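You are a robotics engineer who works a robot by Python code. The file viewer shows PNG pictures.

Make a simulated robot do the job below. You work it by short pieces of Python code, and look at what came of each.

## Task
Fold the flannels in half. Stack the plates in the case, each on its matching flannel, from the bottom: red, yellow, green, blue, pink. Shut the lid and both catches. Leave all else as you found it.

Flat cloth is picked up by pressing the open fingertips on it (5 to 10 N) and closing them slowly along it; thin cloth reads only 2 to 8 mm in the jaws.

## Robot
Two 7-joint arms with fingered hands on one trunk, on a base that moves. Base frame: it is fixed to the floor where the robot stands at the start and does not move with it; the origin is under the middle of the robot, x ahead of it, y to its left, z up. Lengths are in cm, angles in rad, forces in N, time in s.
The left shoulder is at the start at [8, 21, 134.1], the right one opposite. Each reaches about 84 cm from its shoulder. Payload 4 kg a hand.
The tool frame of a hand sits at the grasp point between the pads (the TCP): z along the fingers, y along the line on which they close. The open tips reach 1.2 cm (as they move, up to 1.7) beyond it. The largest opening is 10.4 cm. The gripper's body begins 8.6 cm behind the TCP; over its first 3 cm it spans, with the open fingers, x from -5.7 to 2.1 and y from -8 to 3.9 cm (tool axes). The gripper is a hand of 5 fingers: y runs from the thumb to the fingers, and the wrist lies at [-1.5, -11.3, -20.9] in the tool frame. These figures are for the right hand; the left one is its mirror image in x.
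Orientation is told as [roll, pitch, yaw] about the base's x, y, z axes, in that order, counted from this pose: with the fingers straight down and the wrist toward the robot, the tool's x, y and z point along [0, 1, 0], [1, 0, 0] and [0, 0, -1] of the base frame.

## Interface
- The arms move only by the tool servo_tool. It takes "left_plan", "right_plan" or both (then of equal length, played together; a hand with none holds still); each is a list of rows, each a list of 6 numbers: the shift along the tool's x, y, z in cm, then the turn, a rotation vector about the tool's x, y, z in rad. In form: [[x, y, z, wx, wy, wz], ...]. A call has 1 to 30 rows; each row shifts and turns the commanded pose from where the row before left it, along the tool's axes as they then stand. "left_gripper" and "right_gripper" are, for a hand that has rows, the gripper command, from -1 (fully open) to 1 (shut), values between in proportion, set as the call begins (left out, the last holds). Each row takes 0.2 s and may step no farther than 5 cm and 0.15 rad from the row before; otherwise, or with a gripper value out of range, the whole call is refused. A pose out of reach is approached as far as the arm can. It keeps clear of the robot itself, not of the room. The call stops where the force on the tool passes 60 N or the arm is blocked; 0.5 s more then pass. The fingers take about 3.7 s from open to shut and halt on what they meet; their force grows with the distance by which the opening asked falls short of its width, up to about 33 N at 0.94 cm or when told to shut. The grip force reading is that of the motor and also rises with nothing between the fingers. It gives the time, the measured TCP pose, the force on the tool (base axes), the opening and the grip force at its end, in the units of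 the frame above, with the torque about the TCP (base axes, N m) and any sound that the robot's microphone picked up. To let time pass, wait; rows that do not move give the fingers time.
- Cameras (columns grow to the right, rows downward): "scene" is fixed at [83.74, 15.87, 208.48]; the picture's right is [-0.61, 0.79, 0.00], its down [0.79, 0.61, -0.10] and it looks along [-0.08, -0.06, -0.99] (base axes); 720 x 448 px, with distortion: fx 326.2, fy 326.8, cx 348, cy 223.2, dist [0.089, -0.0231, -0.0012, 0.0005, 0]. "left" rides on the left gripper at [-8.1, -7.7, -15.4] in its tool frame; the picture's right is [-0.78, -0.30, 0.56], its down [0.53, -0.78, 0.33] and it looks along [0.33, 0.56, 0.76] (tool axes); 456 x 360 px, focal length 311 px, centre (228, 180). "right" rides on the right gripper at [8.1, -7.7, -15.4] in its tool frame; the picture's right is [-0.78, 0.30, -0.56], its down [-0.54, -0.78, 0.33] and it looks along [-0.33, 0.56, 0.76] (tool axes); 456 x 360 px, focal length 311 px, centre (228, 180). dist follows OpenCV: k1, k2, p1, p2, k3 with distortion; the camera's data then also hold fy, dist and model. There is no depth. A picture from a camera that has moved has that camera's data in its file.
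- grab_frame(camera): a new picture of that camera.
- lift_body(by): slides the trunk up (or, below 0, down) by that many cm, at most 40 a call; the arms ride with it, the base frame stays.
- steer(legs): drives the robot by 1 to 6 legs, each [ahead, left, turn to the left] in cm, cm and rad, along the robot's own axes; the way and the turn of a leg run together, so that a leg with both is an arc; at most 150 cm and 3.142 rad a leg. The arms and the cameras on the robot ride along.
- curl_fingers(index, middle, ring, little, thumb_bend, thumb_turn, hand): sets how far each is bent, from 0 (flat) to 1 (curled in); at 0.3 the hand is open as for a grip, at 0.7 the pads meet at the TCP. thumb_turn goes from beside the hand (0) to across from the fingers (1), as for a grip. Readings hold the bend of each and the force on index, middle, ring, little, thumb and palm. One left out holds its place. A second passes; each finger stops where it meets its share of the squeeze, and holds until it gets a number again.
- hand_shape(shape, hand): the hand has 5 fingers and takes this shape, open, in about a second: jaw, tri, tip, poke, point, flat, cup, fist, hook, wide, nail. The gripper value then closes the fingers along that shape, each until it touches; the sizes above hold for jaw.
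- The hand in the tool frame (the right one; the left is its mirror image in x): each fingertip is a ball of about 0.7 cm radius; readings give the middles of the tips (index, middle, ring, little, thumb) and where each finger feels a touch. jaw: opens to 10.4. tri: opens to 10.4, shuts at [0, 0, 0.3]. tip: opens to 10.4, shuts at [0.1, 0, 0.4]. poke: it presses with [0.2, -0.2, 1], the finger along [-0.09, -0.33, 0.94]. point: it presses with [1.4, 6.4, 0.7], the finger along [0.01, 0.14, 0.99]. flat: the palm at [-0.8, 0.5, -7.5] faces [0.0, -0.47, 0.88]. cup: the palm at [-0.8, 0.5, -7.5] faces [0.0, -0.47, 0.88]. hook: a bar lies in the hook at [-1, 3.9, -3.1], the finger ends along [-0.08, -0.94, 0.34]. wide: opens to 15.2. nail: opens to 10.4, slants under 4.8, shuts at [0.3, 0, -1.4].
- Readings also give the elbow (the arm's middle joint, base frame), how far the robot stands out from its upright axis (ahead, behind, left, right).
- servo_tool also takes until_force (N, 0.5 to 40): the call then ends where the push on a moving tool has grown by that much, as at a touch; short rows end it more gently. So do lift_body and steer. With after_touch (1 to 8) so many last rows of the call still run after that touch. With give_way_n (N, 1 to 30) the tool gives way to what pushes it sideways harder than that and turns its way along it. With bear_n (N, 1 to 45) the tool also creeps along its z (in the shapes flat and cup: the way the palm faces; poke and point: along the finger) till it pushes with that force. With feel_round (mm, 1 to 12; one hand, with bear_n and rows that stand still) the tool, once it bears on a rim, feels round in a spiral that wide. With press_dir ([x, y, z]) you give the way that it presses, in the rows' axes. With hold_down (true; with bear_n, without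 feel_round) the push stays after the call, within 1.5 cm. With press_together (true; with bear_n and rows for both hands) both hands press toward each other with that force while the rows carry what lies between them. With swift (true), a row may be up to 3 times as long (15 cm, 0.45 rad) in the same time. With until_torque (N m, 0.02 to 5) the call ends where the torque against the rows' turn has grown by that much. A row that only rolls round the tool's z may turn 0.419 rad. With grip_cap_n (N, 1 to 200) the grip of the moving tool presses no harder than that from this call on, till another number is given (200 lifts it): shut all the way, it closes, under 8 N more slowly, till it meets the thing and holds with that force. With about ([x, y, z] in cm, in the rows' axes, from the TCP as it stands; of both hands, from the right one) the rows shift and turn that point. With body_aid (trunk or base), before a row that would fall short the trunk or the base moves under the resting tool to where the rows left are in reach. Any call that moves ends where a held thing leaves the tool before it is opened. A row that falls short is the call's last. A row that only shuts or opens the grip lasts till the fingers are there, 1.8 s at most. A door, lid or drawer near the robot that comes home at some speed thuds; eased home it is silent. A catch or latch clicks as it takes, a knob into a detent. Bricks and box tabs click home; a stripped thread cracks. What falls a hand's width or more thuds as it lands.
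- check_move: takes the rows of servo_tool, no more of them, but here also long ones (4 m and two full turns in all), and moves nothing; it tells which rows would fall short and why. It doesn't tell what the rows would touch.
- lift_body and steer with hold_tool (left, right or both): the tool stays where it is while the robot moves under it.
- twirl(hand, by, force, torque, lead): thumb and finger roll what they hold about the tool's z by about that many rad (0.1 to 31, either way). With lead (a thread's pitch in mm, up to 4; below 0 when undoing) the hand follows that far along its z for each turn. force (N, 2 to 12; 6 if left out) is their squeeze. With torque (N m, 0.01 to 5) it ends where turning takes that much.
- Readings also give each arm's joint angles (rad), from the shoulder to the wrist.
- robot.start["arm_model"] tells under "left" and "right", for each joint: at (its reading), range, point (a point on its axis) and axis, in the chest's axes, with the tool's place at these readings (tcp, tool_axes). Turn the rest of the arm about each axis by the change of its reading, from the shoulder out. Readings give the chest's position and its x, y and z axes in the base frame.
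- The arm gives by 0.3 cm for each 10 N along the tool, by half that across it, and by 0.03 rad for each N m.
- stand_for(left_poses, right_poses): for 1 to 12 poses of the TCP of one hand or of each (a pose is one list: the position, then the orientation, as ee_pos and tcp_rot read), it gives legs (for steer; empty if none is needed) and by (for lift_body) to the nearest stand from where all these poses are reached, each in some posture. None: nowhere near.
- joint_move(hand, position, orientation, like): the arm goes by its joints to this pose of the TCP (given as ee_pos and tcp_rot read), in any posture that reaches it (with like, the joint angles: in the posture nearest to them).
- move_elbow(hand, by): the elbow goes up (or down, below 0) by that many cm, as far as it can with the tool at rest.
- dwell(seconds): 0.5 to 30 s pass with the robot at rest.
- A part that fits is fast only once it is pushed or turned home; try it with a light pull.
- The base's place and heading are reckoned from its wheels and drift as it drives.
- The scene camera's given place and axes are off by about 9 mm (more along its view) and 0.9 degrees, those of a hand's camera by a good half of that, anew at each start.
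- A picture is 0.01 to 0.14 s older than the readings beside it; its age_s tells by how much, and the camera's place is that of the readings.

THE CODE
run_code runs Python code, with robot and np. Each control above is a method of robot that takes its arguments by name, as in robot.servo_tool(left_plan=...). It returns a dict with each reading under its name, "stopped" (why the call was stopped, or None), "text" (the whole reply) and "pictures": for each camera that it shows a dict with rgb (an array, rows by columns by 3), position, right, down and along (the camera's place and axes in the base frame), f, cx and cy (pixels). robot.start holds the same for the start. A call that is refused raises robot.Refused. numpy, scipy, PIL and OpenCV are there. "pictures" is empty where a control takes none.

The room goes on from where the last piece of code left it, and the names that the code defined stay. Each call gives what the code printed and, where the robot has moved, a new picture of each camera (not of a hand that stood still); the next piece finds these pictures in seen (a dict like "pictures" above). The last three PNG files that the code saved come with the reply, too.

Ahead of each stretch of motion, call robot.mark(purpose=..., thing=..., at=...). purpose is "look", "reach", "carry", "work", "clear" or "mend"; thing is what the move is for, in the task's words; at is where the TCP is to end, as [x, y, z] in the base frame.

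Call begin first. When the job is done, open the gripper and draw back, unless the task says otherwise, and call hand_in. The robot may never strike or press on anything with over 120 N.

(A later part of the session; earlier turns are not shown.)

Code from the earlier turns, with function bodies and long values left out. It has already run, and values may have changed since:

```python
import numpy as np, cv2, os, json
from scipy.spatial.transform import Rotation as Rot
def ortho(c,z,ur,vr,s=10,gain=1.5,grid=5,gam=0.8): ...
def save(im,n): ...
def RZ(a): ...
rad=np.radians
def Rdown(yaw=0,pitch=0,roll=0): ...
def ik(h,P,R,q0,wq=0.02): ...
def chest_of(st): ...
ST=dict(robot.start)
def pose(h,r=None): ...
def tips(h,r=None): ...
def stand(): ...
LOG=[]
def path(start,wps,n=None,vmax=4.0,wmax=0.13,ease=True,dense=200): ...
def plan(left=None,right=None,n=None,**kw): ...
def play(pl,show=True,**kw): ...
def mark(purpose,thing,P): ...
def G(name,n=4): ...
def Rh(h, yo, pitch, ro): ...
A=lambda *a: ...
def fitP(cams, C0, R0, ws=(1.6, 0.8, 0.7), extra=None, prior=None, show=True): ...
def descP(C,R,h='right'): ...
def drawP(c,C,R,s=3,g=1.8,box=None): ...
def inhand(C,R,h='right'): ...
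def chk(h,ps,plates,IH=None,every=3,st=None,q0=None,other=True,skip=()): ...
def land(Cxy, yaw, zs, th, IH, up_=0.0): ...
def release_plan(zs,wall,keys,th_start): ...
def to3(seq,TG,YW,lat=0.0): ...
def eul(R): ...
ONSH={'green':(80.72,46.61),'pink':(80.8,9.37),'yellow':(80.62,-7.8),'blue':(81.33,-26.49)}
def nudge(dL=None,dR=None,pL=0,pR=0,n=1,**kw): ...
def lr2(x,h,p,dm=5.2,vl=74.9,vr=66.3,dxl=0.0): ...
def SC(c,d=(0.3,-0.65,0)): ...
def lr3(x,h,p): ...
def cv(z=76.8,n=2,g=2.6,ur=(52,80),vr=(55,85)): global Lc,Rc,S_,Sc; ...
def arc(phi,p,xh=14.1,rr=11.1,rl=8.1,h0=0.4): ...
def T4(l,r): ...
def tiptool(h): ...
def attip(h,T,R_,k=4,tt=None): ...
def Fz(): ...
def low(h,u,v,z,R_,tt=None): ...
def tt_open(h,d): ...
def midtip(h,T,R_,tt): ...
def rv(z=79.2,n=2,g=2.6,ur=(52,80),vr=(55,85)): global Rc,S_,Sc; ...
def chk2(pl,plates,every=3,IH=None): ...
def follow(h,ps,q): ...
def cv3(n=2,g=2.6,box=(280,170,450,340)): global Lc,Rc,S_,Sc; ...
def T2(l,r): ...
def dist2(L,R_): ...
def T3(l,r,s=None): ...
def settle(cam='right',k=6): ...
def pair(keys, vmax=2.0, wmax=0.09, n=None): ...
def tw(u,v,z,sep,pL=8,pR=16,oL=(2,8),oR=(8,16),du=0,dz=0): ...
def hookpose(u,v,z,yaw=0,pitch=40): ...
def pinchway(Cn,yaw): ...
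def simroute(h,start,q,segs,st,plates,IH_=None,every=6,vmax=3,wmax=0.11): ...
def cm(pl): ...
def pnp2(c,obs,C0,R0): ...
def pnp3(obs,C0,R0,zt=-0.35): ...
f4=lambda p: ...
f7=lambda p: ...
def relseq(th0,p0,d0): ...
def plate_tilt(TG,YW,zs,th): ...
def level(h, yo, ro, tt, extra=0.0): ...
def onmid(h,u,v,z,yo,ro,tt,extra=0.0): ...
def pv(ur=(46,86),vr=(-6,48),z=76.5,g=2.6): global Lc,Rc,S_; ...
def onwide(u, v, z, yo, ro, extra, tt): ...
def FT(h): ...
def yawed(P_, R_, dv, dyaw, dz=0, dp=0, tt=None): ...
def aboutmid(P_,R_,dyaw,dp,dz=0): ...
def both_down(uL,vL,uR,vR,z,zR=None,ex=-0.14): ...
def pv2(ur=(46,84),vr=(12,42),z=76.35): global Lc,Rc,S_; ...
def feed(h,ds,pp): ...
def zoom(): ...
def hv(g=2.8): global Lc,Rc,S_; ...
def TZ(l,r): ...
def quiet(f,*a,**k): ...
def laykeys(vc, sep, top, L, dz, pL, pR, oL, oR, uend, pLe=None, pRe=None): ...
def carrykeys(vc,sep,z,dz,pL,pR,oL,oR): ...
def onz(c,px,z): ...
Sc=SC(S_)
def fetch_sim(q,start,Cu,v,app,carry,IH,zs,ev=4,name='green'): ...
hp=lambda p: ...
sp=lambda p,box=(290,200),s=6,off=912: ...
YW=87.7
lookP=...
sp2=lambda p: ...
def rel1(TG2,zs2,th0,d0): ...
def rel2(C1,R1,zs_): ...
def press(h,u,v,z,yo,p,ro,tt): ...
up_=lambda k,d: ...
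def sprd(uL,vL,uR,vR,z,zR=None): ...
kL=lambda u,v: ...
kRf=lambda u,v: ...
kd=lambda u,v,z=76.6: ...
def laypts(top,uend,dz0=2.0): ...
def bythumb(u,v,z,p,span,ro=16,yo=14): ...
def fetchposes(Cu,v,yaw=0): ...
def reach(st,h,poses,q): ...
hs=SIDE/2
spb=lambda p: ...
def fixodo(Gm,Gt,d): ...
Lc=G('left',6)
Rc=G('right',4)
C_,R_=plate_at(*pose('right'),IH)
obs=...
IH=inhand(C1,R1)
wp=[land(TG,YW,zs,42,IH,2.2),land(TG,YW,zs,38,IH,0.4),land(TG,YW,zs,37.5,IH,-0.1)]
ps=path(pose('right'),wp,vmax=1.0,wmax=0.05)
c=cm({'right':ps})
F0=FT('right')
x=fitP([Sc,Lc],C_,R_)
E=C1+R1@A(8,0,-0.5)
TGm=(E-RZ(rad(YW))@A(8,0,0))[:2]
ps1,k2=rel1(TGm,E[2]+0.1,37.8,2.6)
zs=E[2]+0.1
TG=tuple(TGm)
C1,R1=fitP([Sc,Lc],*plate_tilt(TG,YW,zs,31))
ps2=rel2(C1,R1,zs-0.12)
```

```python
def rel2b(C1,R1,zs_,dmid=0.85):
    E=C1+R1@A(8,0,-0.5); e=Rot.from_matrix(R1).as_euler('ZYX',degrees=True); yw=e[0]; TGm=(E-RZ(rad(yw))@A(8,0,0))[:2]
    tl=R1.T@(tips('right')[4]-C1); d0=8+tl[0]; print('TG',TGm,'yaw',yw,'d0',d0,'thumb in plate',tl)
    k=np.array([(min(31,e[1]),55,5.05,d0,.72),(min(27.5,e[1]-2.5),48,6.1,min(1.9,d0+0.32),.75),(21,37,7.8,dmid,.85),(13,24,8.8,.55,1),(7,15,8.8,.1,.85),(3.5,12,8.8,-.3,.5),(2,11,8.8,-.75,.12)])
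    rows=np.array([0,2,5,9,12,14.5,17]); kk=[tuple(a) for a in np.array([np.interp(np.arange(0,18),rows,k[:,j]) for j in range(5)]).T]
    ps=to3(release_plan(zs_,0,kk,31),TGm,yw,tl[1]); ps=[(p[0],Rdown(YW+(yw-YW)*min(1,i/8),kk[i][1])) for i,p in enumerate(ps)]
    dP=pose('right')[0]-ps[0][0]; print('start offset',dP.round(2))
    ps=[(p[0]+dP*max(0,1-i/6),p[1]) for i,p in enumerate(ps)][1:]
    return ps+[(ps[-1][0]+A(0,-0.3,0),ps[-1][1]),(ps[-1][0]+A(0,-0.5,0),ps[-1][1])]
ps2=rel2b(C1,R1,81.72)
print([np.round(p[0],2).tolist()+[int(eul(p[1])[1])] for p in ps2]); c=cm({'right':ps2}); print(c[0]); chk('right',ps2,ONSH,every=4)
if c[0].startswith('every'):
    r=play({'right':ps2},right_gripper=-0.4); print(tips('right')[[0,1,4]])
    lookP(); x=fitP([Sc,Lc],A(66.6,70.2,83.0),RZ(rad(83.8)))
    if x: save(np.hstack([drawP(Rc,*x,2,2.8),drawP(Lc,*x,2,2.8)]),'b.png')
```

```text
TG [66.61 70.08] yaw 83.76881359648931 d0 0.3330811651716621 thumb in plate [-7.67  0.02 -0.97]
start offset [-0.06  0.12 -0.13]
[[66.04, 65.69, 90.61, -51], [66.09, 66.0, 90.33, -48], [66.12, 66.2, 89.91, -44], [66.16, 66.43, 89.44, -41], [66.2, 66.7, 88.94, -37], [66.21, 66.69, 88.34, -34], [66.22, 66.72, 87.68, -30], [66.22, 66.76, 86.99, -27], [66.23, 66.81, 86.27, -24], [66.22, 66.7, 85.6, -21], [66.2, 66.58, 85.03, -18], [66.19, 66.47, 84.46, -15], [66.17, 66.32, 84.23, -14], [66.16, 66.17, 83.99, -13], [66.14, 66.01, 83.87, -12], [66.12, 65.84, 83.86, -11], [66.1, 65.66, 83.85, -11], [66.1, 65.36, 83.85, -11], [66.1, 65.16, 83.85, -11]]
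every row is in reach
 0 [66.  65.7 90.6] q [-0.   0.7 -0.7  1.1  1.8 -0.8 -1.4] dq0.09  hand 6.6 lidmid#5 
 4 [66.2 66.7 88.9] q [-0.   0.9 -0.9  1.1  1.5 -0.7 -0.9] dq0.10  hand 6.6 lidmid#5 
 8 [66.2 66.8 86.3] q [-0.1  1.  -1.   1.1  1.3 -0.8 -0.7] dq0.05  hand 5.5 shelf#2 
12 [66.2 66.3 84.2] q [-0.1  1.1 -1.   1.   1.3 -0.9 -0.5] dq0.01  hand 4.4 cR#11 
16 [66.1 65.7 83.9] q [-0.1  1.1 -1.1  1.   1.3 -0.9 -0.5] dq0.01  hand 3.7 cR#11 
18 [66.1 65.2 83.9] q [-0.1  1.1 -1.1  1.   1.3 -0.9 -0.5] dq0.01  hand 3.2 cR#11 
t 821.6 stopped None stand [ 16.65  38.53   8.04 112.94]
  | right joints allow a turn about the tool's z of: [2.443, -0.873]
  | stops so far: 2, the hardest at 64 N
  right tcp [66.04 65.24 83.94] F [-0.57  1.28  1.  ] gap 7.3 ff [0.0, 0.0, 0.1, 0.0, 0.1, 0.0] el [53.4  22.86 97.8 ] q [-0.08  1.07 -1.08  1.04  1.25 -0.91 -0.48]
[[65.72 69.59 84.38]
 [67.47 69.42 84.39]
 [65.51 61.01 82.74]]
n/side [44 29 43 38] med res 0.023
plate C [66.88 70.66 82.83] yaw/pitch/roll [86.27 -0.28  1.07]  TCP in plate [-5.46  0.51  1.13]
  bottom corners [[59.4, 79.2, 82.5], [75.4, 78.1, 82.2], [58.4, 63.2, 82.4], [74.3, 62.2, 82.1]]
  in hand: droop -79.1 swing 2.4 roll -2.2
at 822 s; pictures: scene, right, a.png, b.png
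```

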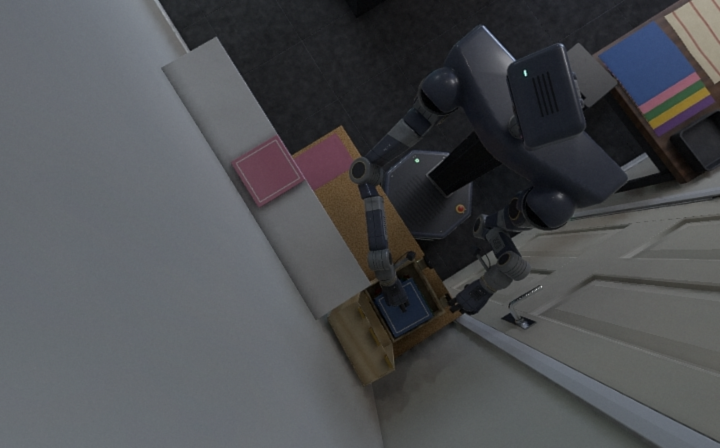

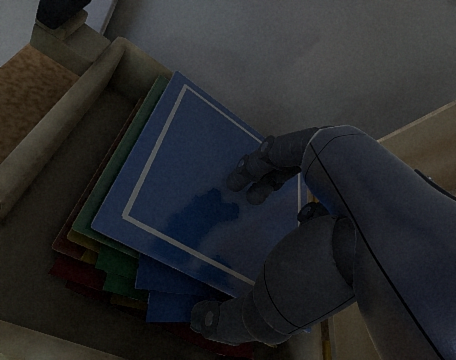

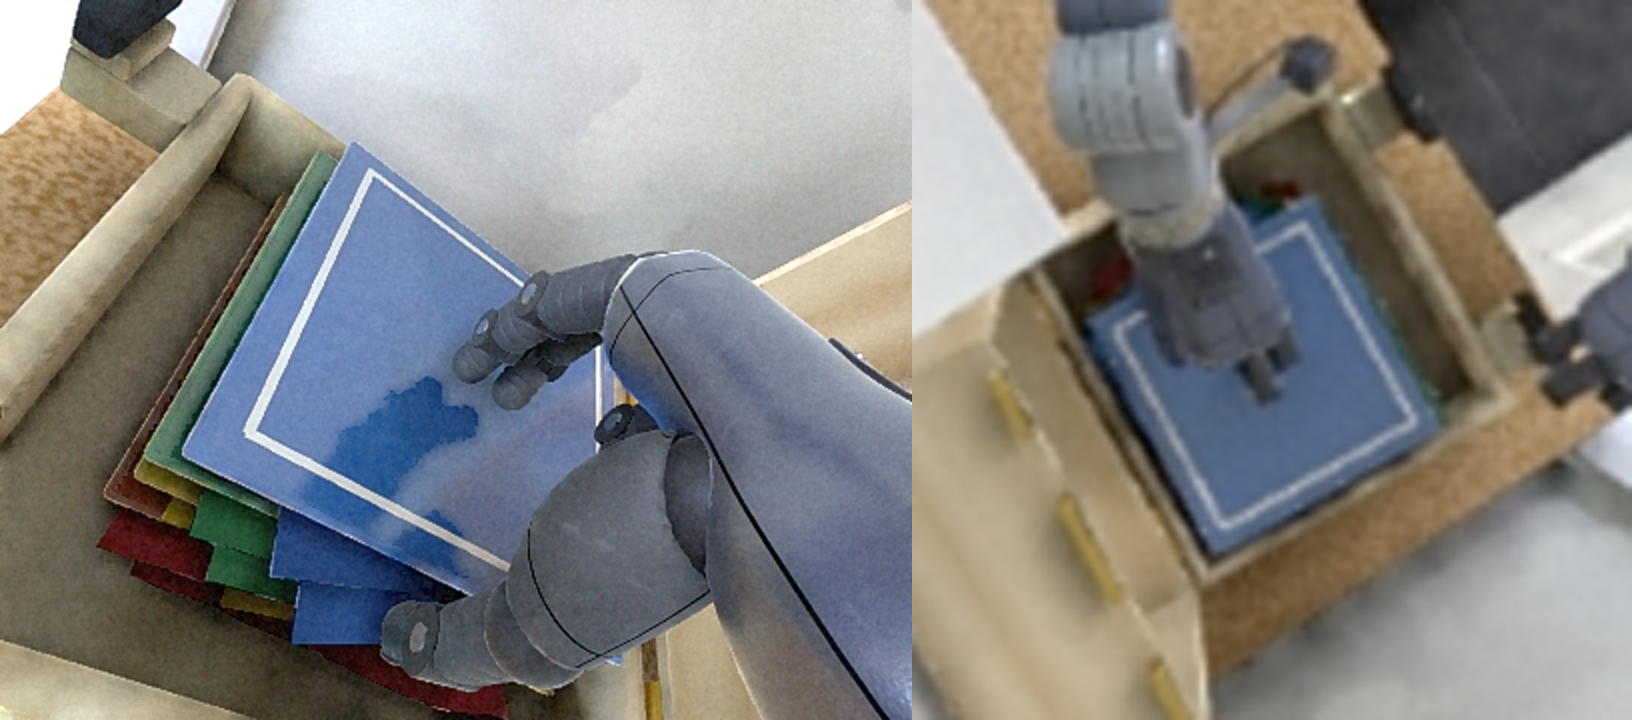

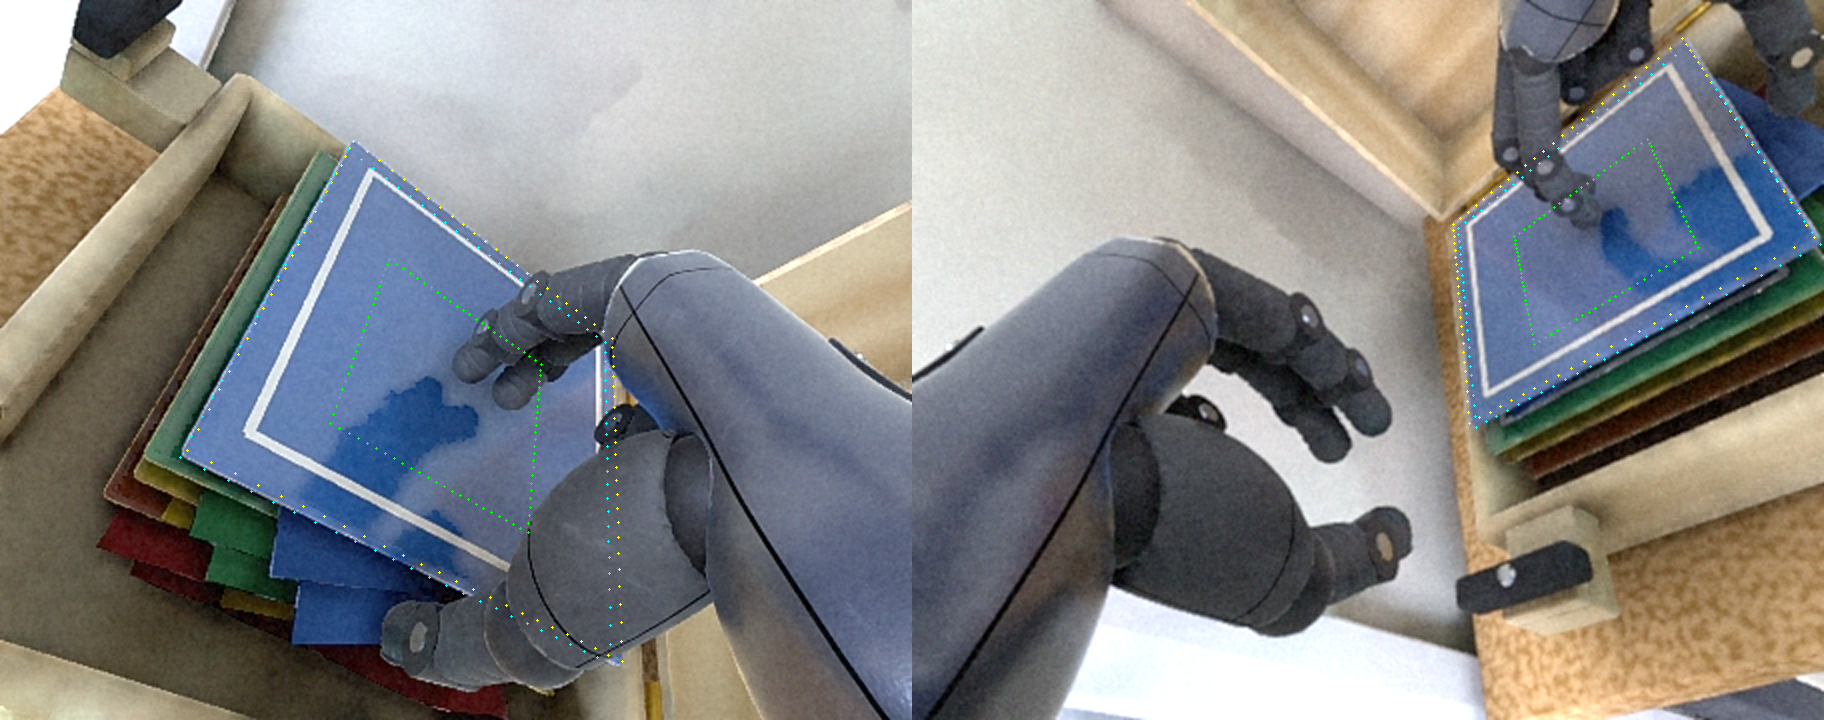

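```python
BLUE=x
for h in ('left','right'):
    print(h); prev=None; out=[]
    for l in LOG:
        if h+'_ee_pos' not in l: continue
        P_=pose(h,l)[0]; g=l[h+'_finger_gap']
        if P_[1]<50 and P_[2]<90 and (P_[2]<79 or g<1.0):
            s='%.0f:(%.0f,%.0f,%.1f)g%.2f'%(l['time'],*P_,g)
            if prev is None or abs(g-prev[0])>0.08 or abs(P_[2]-prev[1])>1.5: out.append(s)
            prev=(g,P_[2])
    print(' '.join(out))
```

```text
left
23:(68,30,78.5)g3.91 30:(68,30,77.1)g0.13 45:(57,43,78.3)g3.67 50:(72,44,78.8)g2.55 53:(71,44,78.6)g0.00 67:(69,47,78.5)g2.98 68:(68,45,77.4)g2.53 70:(68,45,77.2)g2.38 73:(69,45,77.3)g0.00 80:(70,43,78.7)g7.41 86:(70,43,78.7)g0.00 88:(68,43,84.0)g0.00 107:(59,42,78.8)g3.53 110:(59,42,77.7)g3.63 113:(59,42,77.7)g0.00 115:(59,43,82.5)g0.00 123:(60,38,77.9)g3.69 127:(60,38,77.9)g0.00 337:(55,26,77.4)g4.35 344:(55,25,77.6)g0.00 349:(56,25,81.2)g0.00 352:(53,24,77.3)g5.57 358:(53,24,77.4)g0.08 360:(56,26,85.7)g0.00 568:(65,20,78.0)g4.33 571:(65,25,77.4)g4.46 573:(65,25,78.4)g14.90 575:(66,22,76.4)g15.20 588:(65,33,78.9)g15.18 589:(65,33,78.9)g10.20 592:(65,33,78.0)g4.35 595:(65,33,77.2)g2.28 596:(65,33,77.9)g2.45 598:(64,33,78.2)g4.29 602:(64,33,77.4)g4.46 609:(64,33,77.3)g4.60 611:(65,33,77.2)g1.52 612:(64,33,77.8)g1.99 615:(65,33,78.8)g5.07 619:(64,33,77.2)g1.46 620:(64,33,77.2)g0.70 622:(64,33,80.9)g0.32 691:(65,16,78.0)g7.14 692:(66,16,77.3)g7.33 695:(66,16,77.3)g2.45 696:(65,16,78.9)g3.65 698:(66,16,77.9)g4.85 700:(66,16,77.1)g1.75 702:(66,16,77.2)g0.80 703:(66,17,79.3)g0.61 710:(65,22,77.3)g0.51 715:(57,18,77.5)g1.67 726:(53,28,78.8)g1.73 729:(64,29,77.7)g5.11 731:(64,33,77.8)g5.21 733:(64,33,77.8)g5.09 734:(64,33,77.8)g5.19 740:(67,31,77.4)g4.01 742:(67,31,76.9)g2.24 744:(67,31,77.2)g0.51 746:(66,32,81.6)g0.23
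right
337:(55,14,77.9)g4.20 344:(55,14,77.6)g0.13 349:(56,14,81.5)g0.11 360:(57,14,86.0)g0.06 592:(65,21,78.0)g4.26 595:(65,21,77.3)g2.51 596:(65,21,78.4)g2.39 598:(65,21,78.7)g4.64 602:(65,21,77.3)g0.10 604:(65,21,79.1)g0.00 607:(65,22,77.9)g4.71 611:(65,22,77.2)g1.60 612:(65,22,77.4)g0.68 615:(65,22,77.4)g0.44 622:(64,21,80.9)g0.30 715:(71,17,77.4)g1.79 718:(75,19,77.4)g1.69 719:(74,20,77.4)g0.61 722:(77,26,77.3)g0.46 724:(80,26,77.6)g2.05 734:(67,20,77.8)g3.48 735:(68,20,77.3)g1.79 737:(68,20,77.4)g0.91 738:(67,21,80.6)g0.82 746:(66,21,83.0)g0.80
at 822 s; pictures: none, as the robot has not moved
```

```python
S_=G('scene',6); save(ortho(S_,76.35,(44,76),(-8,24),30,2.6),'a.png')
TL5=tiptool('left')
kd=lambda u,v,z=76.6:press('left',u,v,z,12,-1,15,TL5)
k=kd(66.55,12.2); print(np.round(k[0]+TL5@k[1].T,2)[[0,1,4]])
PR0,RR0=pose('right')
hovR=(A(66.3,-1.5,82.6),Rh('right',10,4,13))
rw=[(PR0+A(0,0,4.5),RR0),(A(64.5,56,92),Rdown(70,18)),(A(63,36,92),Rdown(35,16,5)),(A(64,14,88),Rh('right',12,8,12)),hovR]
lw=[(A(55,68,95),Rh('left',-2,15,-4)),(A(61,48,93),Rh('left',5,10,6)),(A(64.5,26,86),Rh('left',10,3,13)),up_(k,(0,0,2.5))]
rp=path(pose('right'),rw,vmax=3.6,wmax=0.13); lp=path(pose('left'),lw,vmax=3.6)
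print(len(rp),len(lp)); n=max(len(rp),len(lp)+5)
rp=rp+[rp[-1]]*(n-len(rp)); lp=[pose('left')]*(n-len(lp))+lp
pl={'left':lp,'right':rp}; w=chk2(pl,ONSH,2); print(w,n,cm(pl))
```

```text
[[66.21 10.69 77.08]
 [66.55 12.2  76.6 ]
 [62.82 12.1  77.11]]
23 22
 0  l [51.3 76.2 93. ] q[ 0.8  0.2 -0.2  2.4  0.3 -1.6 -0.4] 3.7 lever#4 r [66.  65.2 85.2] q[-0.1  1.1 -1.1  1.   1.3 -0.9 -0.5] 2.3 cR#11 | apart 13.7
 2  l [51.3 76.2 93. ] q[ 0.8  0.2 -0.2  2.4  0.3 -1.6 -0.4] 3.7 lever#4 r [65.7 63.4 90.3] q[ 0.   1.1 -1.1  1.2  1.2 -1.  -0.3] 3.1 shelf#2 | apart 13.1
 4  l [51.3 76.2 93. ] q[ 0.8  0.2 -0.2  2.4  0.3 -1.6 -0.4] 3.7 lever#4 r [64.6 56.8 92. ] q[ 0.3  1.  -1.1  1.6  1.  -1.  -0.1] 6.7 shelf#2 | apart 16.1
 6  l [52.9 73.  94.1] q[ 0.7  0.3 -0.3  2.4  0.3 -1.7 -0.3] 6.5 lever#4 r [63.8 49.8 92. ] q[ 0.5  0.9 -1.2  1.8  0.8 -1.1  0.1] 8.8 shelf#5 | apart 16.4
 8  l [55.5 66.7 95. ] q[ 0.5  0.4 -0.4  2.4  0.3 -1.8 -0. ] 8.3 k1#11 r [63.2 42.8 92. ] q[ 0.7  0.8 -1.2  2.   0.7 -1.2  0.3] 9.6 shelf#5 | apart 15.4
10  l [57.7 60.3 94.6] q[ 0.4  0.4 -0.5  2.3  0.2 -1.8  0.1] 8.0 k1#11 r [63.  35.8 92. ] q[ 0.9  0.7 -1.2  2.2  0.7 -1.3  0.3] 10.2 shelf#5 | apart 14.0
12  l [59.6 53.7 93.8] q[ 0.2  0.5 -0.6  2.2  0.1 -1.8  0.3] 9.2 k1#11 r [63.1 28.9 91.4] q[ 1.2  0.6 -1.2  2.2  0.8 -1.4  0.2] 10.5 shelf#5 | apart 14.3
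14  l [61.2 47.1 92.9] q[ 0.1  0.5 -0.6  2.1  0.1 -1.7  0.5] 8.9 k1#20 r [63.5 22.  90. ] q[ 1.4  0.6 -1.2  2.1  0.9 -1.4  0.1] 11.2 shelf#5 | apart 14.6
16  l [62.6 40.6 91.3] q[-0.1  0.6 -0.6  1.9  0.1 -1.7  0.6] 7.1 k1#18 r [63.9 15.2 88.3] q[ 1.5  0.6 -1.1  2.   0.9 -1.4 -0. ] 10.2 table#11 | apart 14.5
18  l [63.7 34.2 89.1] q[-0.2  0.7 -0.6  1.7  0.1 -1.6  0.7] 5.8 k1#18 r [64.6  8.5 86.4] q[ 1.6  0.7 -1.1  1.9  1.  -1.4 -0.2] 8.5 table#11 | apart 15.3
20  l [64.4 27.8 86.7] q[-0.4  0.7 -0.6  1.5  0.1 -1.4  0.8] 5.1 k1#18 r [65.6  2.  84. ] q[ 1.6  0.7 -1.   1.6  1.1 -1.4 -0.3] 6.2 table#11 | apart 16.2
22  l [64.6 21.5 84.2] q[-0.5  0.8 -0.6  1.3  0.1 -1.3  0.9] 6.0 k1#18 r [66.3 -1.5 82.6] q[ 1.6  0.8 -1.   1.5  1.2 -1.4 -0.4] 4.9 table#11 | apart 13.6
24  l [64.7 15.2 81.4] q[-0.7  0.9 -0.6  1.   0.1 -1.2  1. ] 3.6 table#8 r [66.3 -1.5 82.6] q[ 1.6  0.8 -1.   1.5  1.2 -1.4 -0.4] 4.9 table#11 | apart 7.5
26  l [64.7 11.8 79.8] q[-0.8  1.  -0.6  0.8  0.2 -1.1  1. ] 2.0 table#8 r [66.3 -1.5 82.6] q[ 1.6  0.8 -1.   1.5  1.2 -1.4 -0.4] 4.9 table#11 | apart 4.5
1.8095349578628568 27 ['every row is in reach', 'left fingertips at the last pose, as now bent (base frame): [[65.3, -13.3, 79.6], [66.2, -11.9, 79.1], [65.9, -8.1, 84.5], [66.5, -7.0, 84.9], [62.7, -10.7, 79.5]]', 'right fingertips at the last pose, as now bent (base frame): [[65.5, -24.3, 82.7], [65.2, -26.1, 82.3], [59.4, -27.9, 87.3], [58.9, -29.1, 87.7], [56.8, -23.6, 81.9]]']
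at 822 s; pictures: scene, a.png
```

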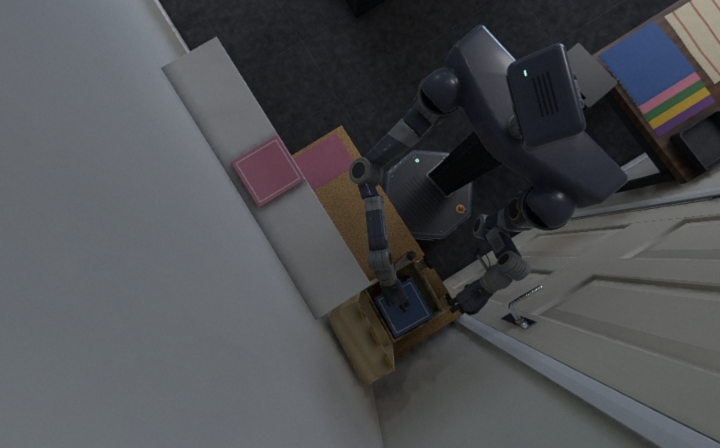

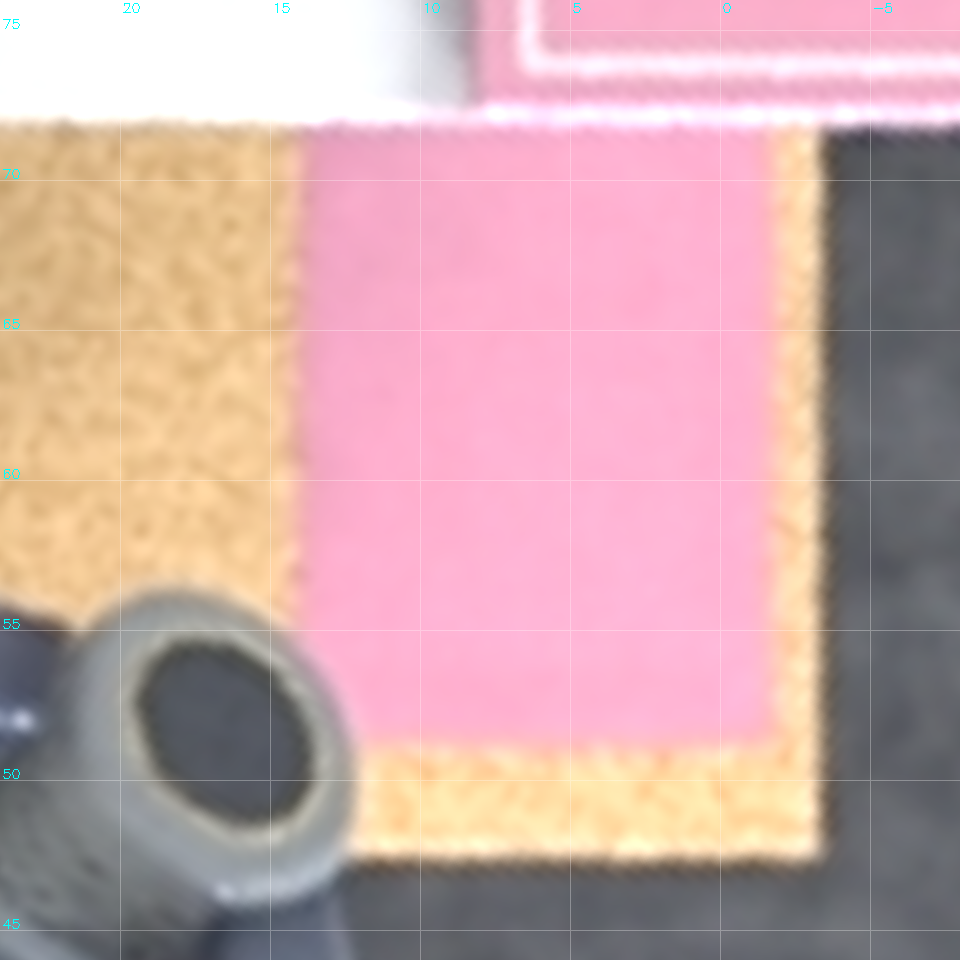

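```python
def endq(wps,h='right'):
    ps=path(pose(h),wps,vmax=3.6,wmax=0.13); st=stand(); c,C=chest_of(st); q=np.array(ST[h+'_joint angles'])
    for P_,R_ in ps: q,e=ik(h,C.T@(P_-c),C.T@R_,q)
    return len(ps),np.round(q,2)
up0=(PR0+A(0,0,4.5),RR0)
for nm,w_ in (('base',rw),
  ('p45',[up0,(A(64.5,56,93),Rdown(72,35)),(A(63,36,94),Rdown(35,45,3)),(A(64,14,89),Rh('right',12,25,10)),hovR]),
  ('yawfirst',[up0,(A(64.5,60,92),Rdown(55,14,5)),(A(63,46,92),Rdown(18,14,10)),(A(64,14,88),Rh('right',10,8,12)),hovR]),
  ('p55',[up0,(A(64.5,58,94),Rdown(80,45)),(A(63,44,95),Rdown(35,55,0)),(A(63,28,93),Rdown(8,45,3)),(A(64,12,88),Rh('right',8,22,10)),hovR])):
    print(nm,endq(w_))
```

```text
base (23, array([ 1.58,  0.77, -1.  ,  1.49,  1.19, -1.35, -0.43]))
p45 (24, array([ 1.47,  0.68, -0.8 ,  1.49,  1.07, -1.45, -0.48]))
yawfirst (26, array([ 1.62,  0.83, -1.1 ,  1.49,  1.25, -1.29, -0.41]))
p55 (28, array([ 1.18,  0.57, -0.34,  1.49,  0.85, -1.62, -0.6 ]))
at 822 s; pictures: none, as the robot has not moved
```

```python
rw=[up0,(A(64.5,58,94),Rdown(80,45)),(A(65,44,94),Rdown(35,53,0)),(A(65.5,28,91),Rdown(8,42,3)),(A(65,12,86.5),Rh('right',8,20,10)),hovR]
rp=path(pose('right'),rw,vmax=3.6,wmax=0.13); lp=path(pose('left'),lw,vmax=3.8)
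n=min(30,max(len(rp),len(lp)+9)); print(len(rp),len(lp),n)
rp=rp+[rp[-1]]*(n-len(rp)); lp=[pose('left')]*(n-len(lp))+lp
pl={'left':lp,'right':rp}; w=chk2(pl,ONSH,3); c=cm(pl); print(w,n,c[0])
mark('reach','pink flannel',k[0])
if w>1.5 and c[0].startswith('every'):
    r=play(pl); pv2(ur=(46,86),vr=(-8,24))
```

```text
28 21 30
 0  l [51.3 76.2 93. ] q[ 0.8  0.2 -0.2  2.4  0.3 -1.6 -0.4] 3.7 lever#4 r [66.  65.2 85.1] q[-0.1  1.1 -1.1  1.   1.3 -0.9 -0.5] 2.3 cR#11 | apart 13.8
 3  l [51.3 76.2 93. ] q[ 0.8  0.2 -0.2  2.4  0.3 -1.6 -0.4] 3.7 lever#4 r [65.6 63.7 91.5] q[ 0.1  1.  -1.   1.3  1.3 -0.9 -0.5] 3.2 shelf#2 | apart 12.6
 6  l [51.3 76.2 93. ] q[ 0.8  0.2 -0.2  2.4  0.3 -1.6 -0.4] 3.7 lever#4 r [64.5 58.  94. ] q[ 0.3  0.7 -1.   1.5  1.5 -0.7 -0.8] 8.1 shelf#2 | apart 16.2
 9  l [51.8 75.1 93.4] q[ 0.8  0.2 -0.3  2.4  0.3 -1.7 -0.4] 4.7 lever#4 r [64.7 52.1 94. ] q[ 0.6  0.3 -1.   1.9  0.9 -0.6 -0.5] 9.7 shelf#6 | apart 19.5
12  l [55.7 66.2 95. ] q[ 0.5  0.4 -0.4  2.4  0.3 -1.8 -0. ] 8.2 k1#11 r [65.  45.1 94. ] q[ 0.7 -0.1 -1.   2.1  0.5 -0.5 -0.5] 10.8 shelf#6 | apart 15.2
15  l [59.  56.  94.1] q[ 0.3  0.5 -0.5  2.2  0.1 -1.8  0.3] 8.4 k1#11 r [65.3 35.2 92.7] q[ 0.8 -0.3 -0.8  2.2  0.3 -0.6 -0.5] 11.5 shelf#6 | apart 11.8
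18  l [61.5 45.6 92.6] q[ 0.   0.6 -0.6  2.   0.1 -1.7  0.5] 8.4 k1#20 r [65.5 25.2 90.3] q[ 0.9 -0.3 -0.7  2.3  0.4 -0.8 -0.5] 10.2 table#11 | apart 10.1
21  l [63.5 35.4 89.5] q[-0.2  0.7 -0.6  1.8  0.1 -1.6  0.7] 6.0 k1#18 r [65.1 15.3 87.5] q[ 1.1  0.  -0.4  2.1  0.7 -1.3 -0.5] 8.2 table#11 | apart 10.0
24  l [64.5 25.3 85.7] q[-0.4  0.8 -0.6  1.4  0.1 -1.4  0.9] 5.2 k1#18 r [65.4  5.4 84.6] q[ 1.2  0.4 -0.3  1.8  0.8 -1.6 -0.5] 6.2 table#11 | apart 10.4
27  l [64.7 15.4 81.5] q[-0.7  0.9 -0.6  1.   0.1 -1.2  1. ] 3.7 table#8 r [66.3 -1.5 82.6] q[ 1.2  0.6 -0.3  1.5  0.8 -1.6 -0.6] 4.9 table#11 | apart 7.7
29  l [64.7 11.8 79.8] q[-0.8  1.  -0.6  0.8  0.2 -1.1  1. ] 2.0 table#8 r [66.3 -1.5 82.6] q[ 1.2  0.6 -0.3  1.5  0.8 -1.6 -0.6] 4.9 table#11 | apart 4.5
1.8395201778503933 30 every row is in reach
t 828.5 stopped None stand [ 16.65  38.53   8.04 112.83]
  | left joints allow a turn about the tool's z of: [1.396, -0.698]
  | right joints allow a turn about the tool's z of: [1.92, -2.443]
  | stops so far: 2, the hardest at 64 N
  left tcp [64.76 11.68 79.69] F [ 0.09 -2.62 -0.2 ] gap 2.07 ff [0.0, 0.0, 0.1, 0.1, 0.0, 0.1] el [41.83 47.26 94.7 ] q [-0.78  0.98 -0.61  0.82  0.14 -1.11  1.02]
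  right tcp [66.24 -1.47 82.52] F [-0.06  1.36  0.2 ] gap 7.3 ff [0.0, 0.0, 0.0, 0.1, 0.1, 0.1] el [35.64  7.8  86.  ] q [ 1.08  0.54 -0.16  1.53  0.79 -1.69 -0.64]
at 829 s; pictures: scene, right, left, a.png, b.png
```

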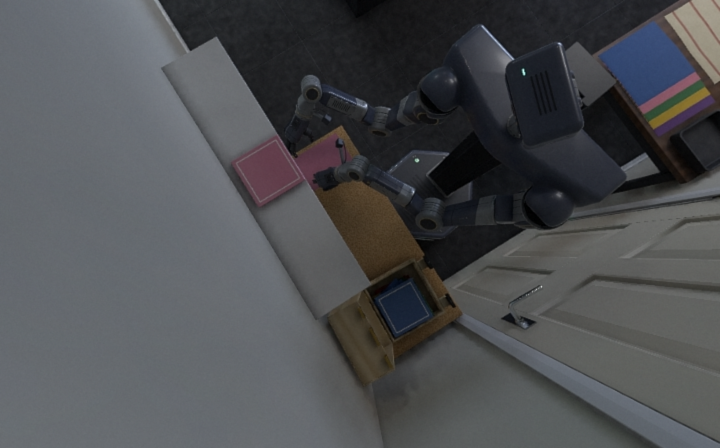

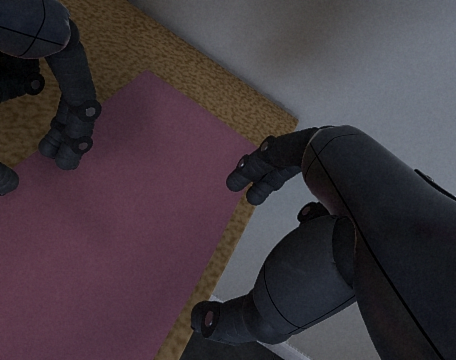

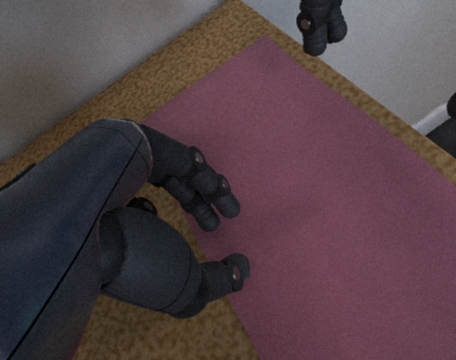

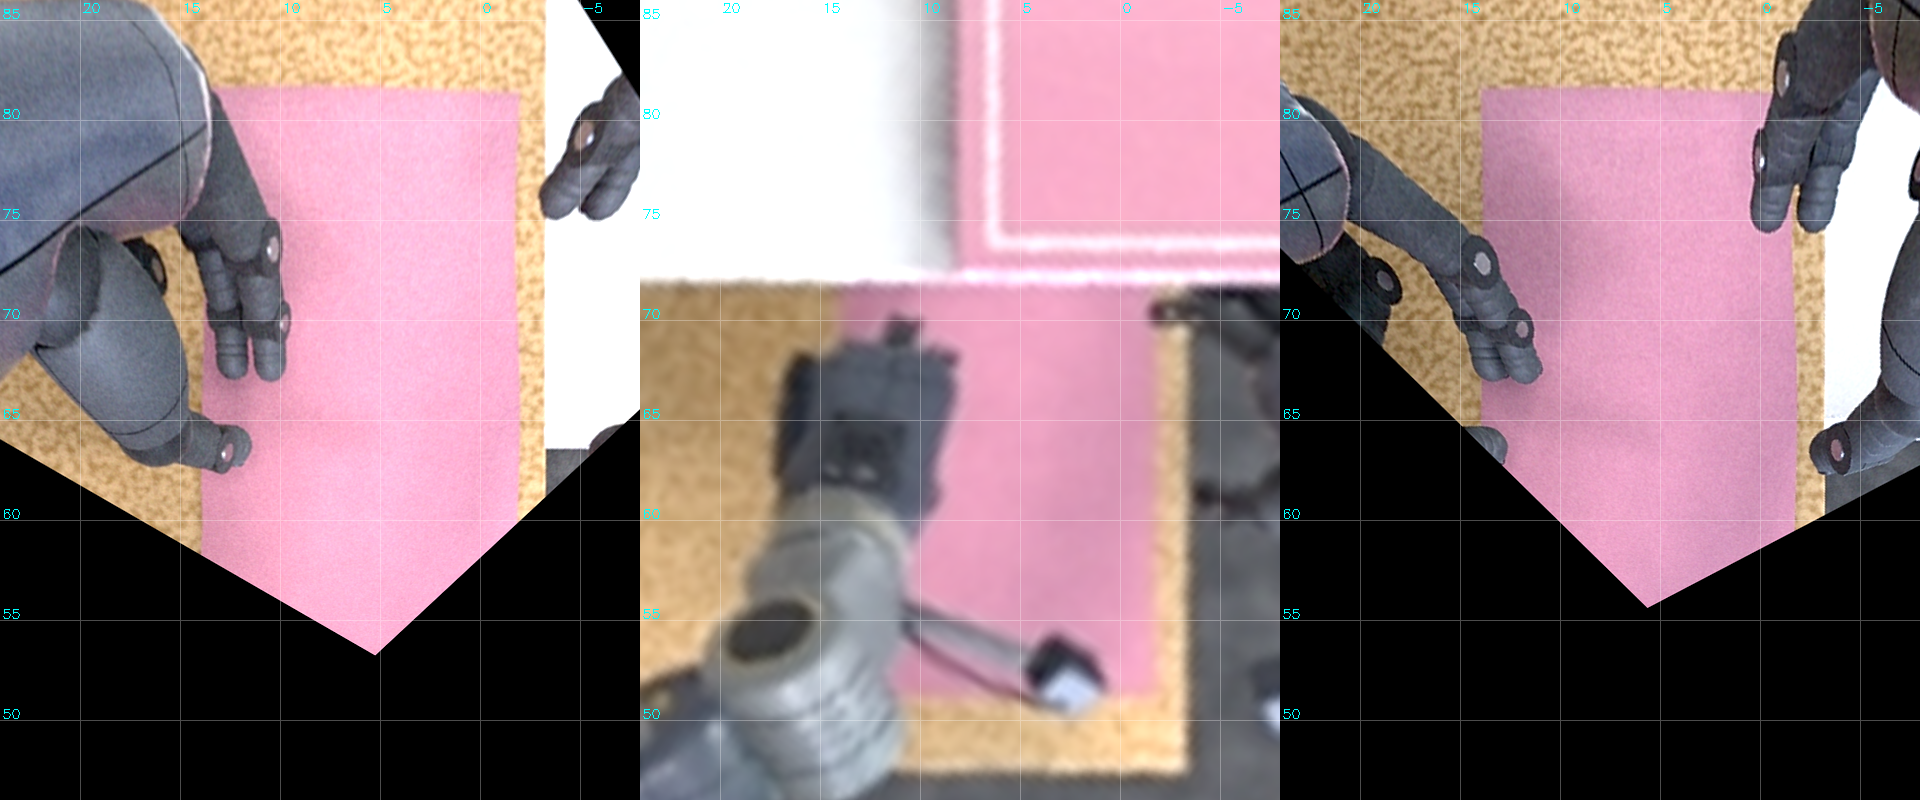

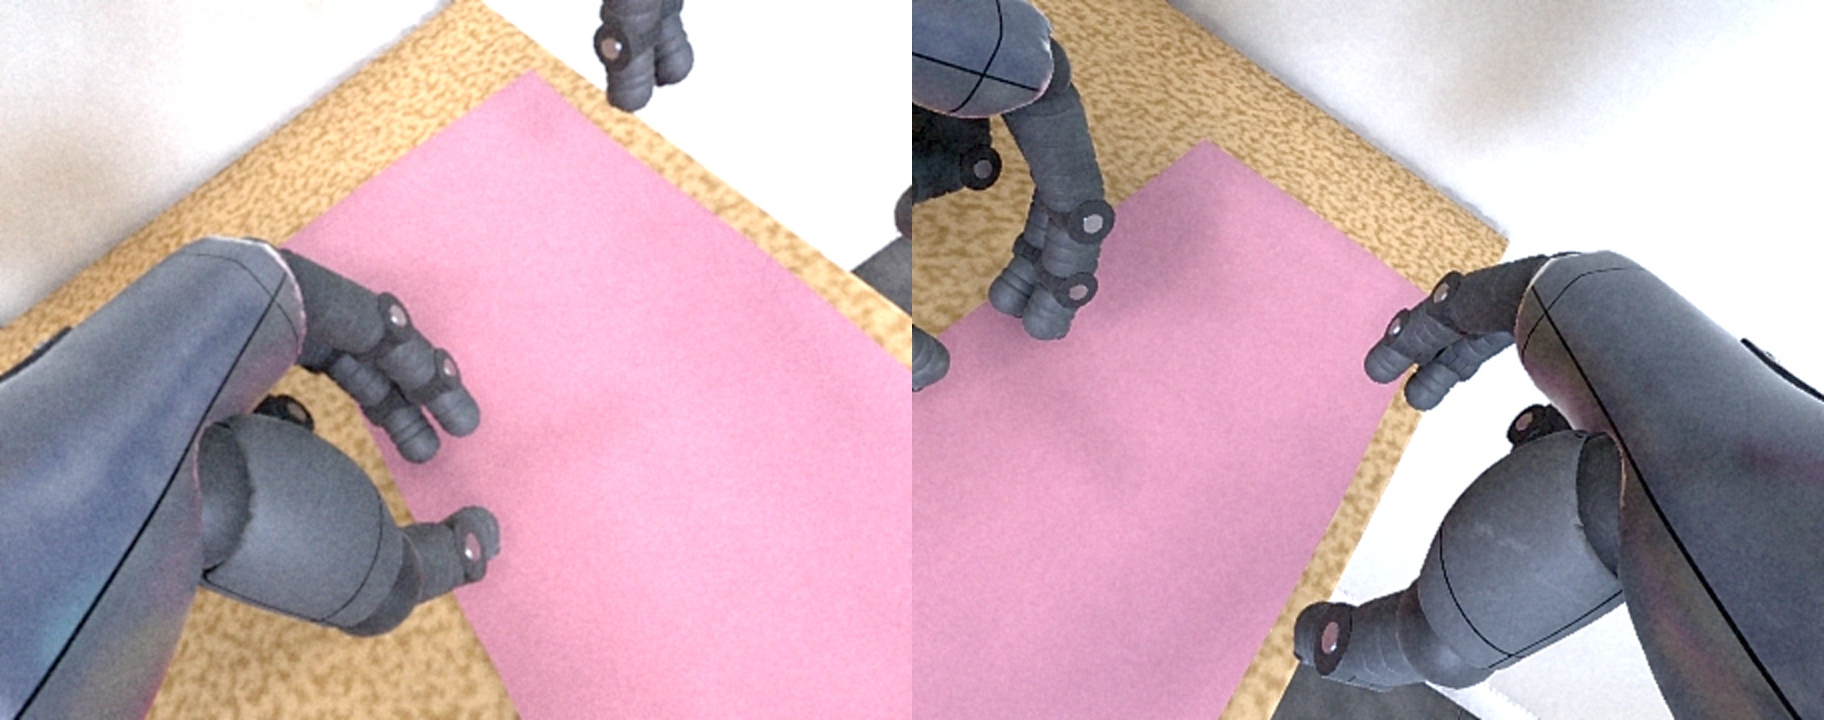

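```python
TL5=tiptool('left'); F0L=FT('left')
mark('work','pink flannel',kd(66.35,15.9)[0])
pl=plan(left=[kd(66.35,12.2,77.3),kd(66.35,12.2,76.55)],vmax=0.9)
r=play(pl); print(FT('left')-F0L, tips('left')[[0,1,4]])
pl=plan(left=[kd(66.35,15.9,76.58)],right=[(hovR[0]+A(0,1.5,0),hovR[1])],vmax=0.6)
r=play(pl,right_gripper=0.15); print(FT('left')-F0L, tips('left')[[0,1,4]])
pv2(ur=(46,86),vr=(-8,24))
```

```text
t 829.8 stopped None stand [ 16.65  38.53   8.04 112.84]
  | left joints allow a turn about the tool's z of: [1.396, -0.698]
  | stops so far: 2, the hardest at 64 N
  left tcp [64.58 11.75 77.47] F [ 2.52 -3.77  2.6 ] gap 2.11 ff [0.0, 0.5, 0.0, 0.0, 0.0, 0.0] el [41.32 47.49 94.  ] q [-0.78  0.95 -0.61  0.79  0.12 -1.05  1.03]
[ 2.43 -1.15  2.8   0.12  0.21  0.02] [[66.06 10.65 77.21]
 [66.4  12.16 76.73]
 [62.67 12.06 77.24]]
t 831.9 stopped None stand [ 16.65  38.53   8.04 112.86]
  | left joints allow a turn about the tool's z of: [1.571, -0.873]
  | right joints allow a turn about the tool's z of: [1.745, -2.443]
  | stops so far: 2, the hardest at 64 N
  left tcp [64.48 15.29 77.47] F [ 2.55 -6.52  3.4 ] gap 2.11 ff [0.0, 0.9, 0.0, 0.1, 0.0, 0.1] el [41.17 50.75 92.  ] q [-0.67  0.85 -0.65  0.97  0.13 -1.1   0.99]
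  right tcp [66.27 -0.01 82.6 ] F [-1.01 -0.15 -0.7 ] gap 4.45 ff [0.0, 0.0, 0.0, 0.0, 0.1, 0.0] el [35.43  8.37 85.8 ] q [ 1.06  0.52 -0.17  1.57  0.77 -1.69 -0.61]
[ 2.46 -3.9   3.6   0.04  0.09 -0.33] [[65.95 14.18 77.22]
 [66.3  15.69 76.74]
 [62.57 15.61 77.23]]
at 832 s; pictures: scene, right, left, a.png, b.png
```

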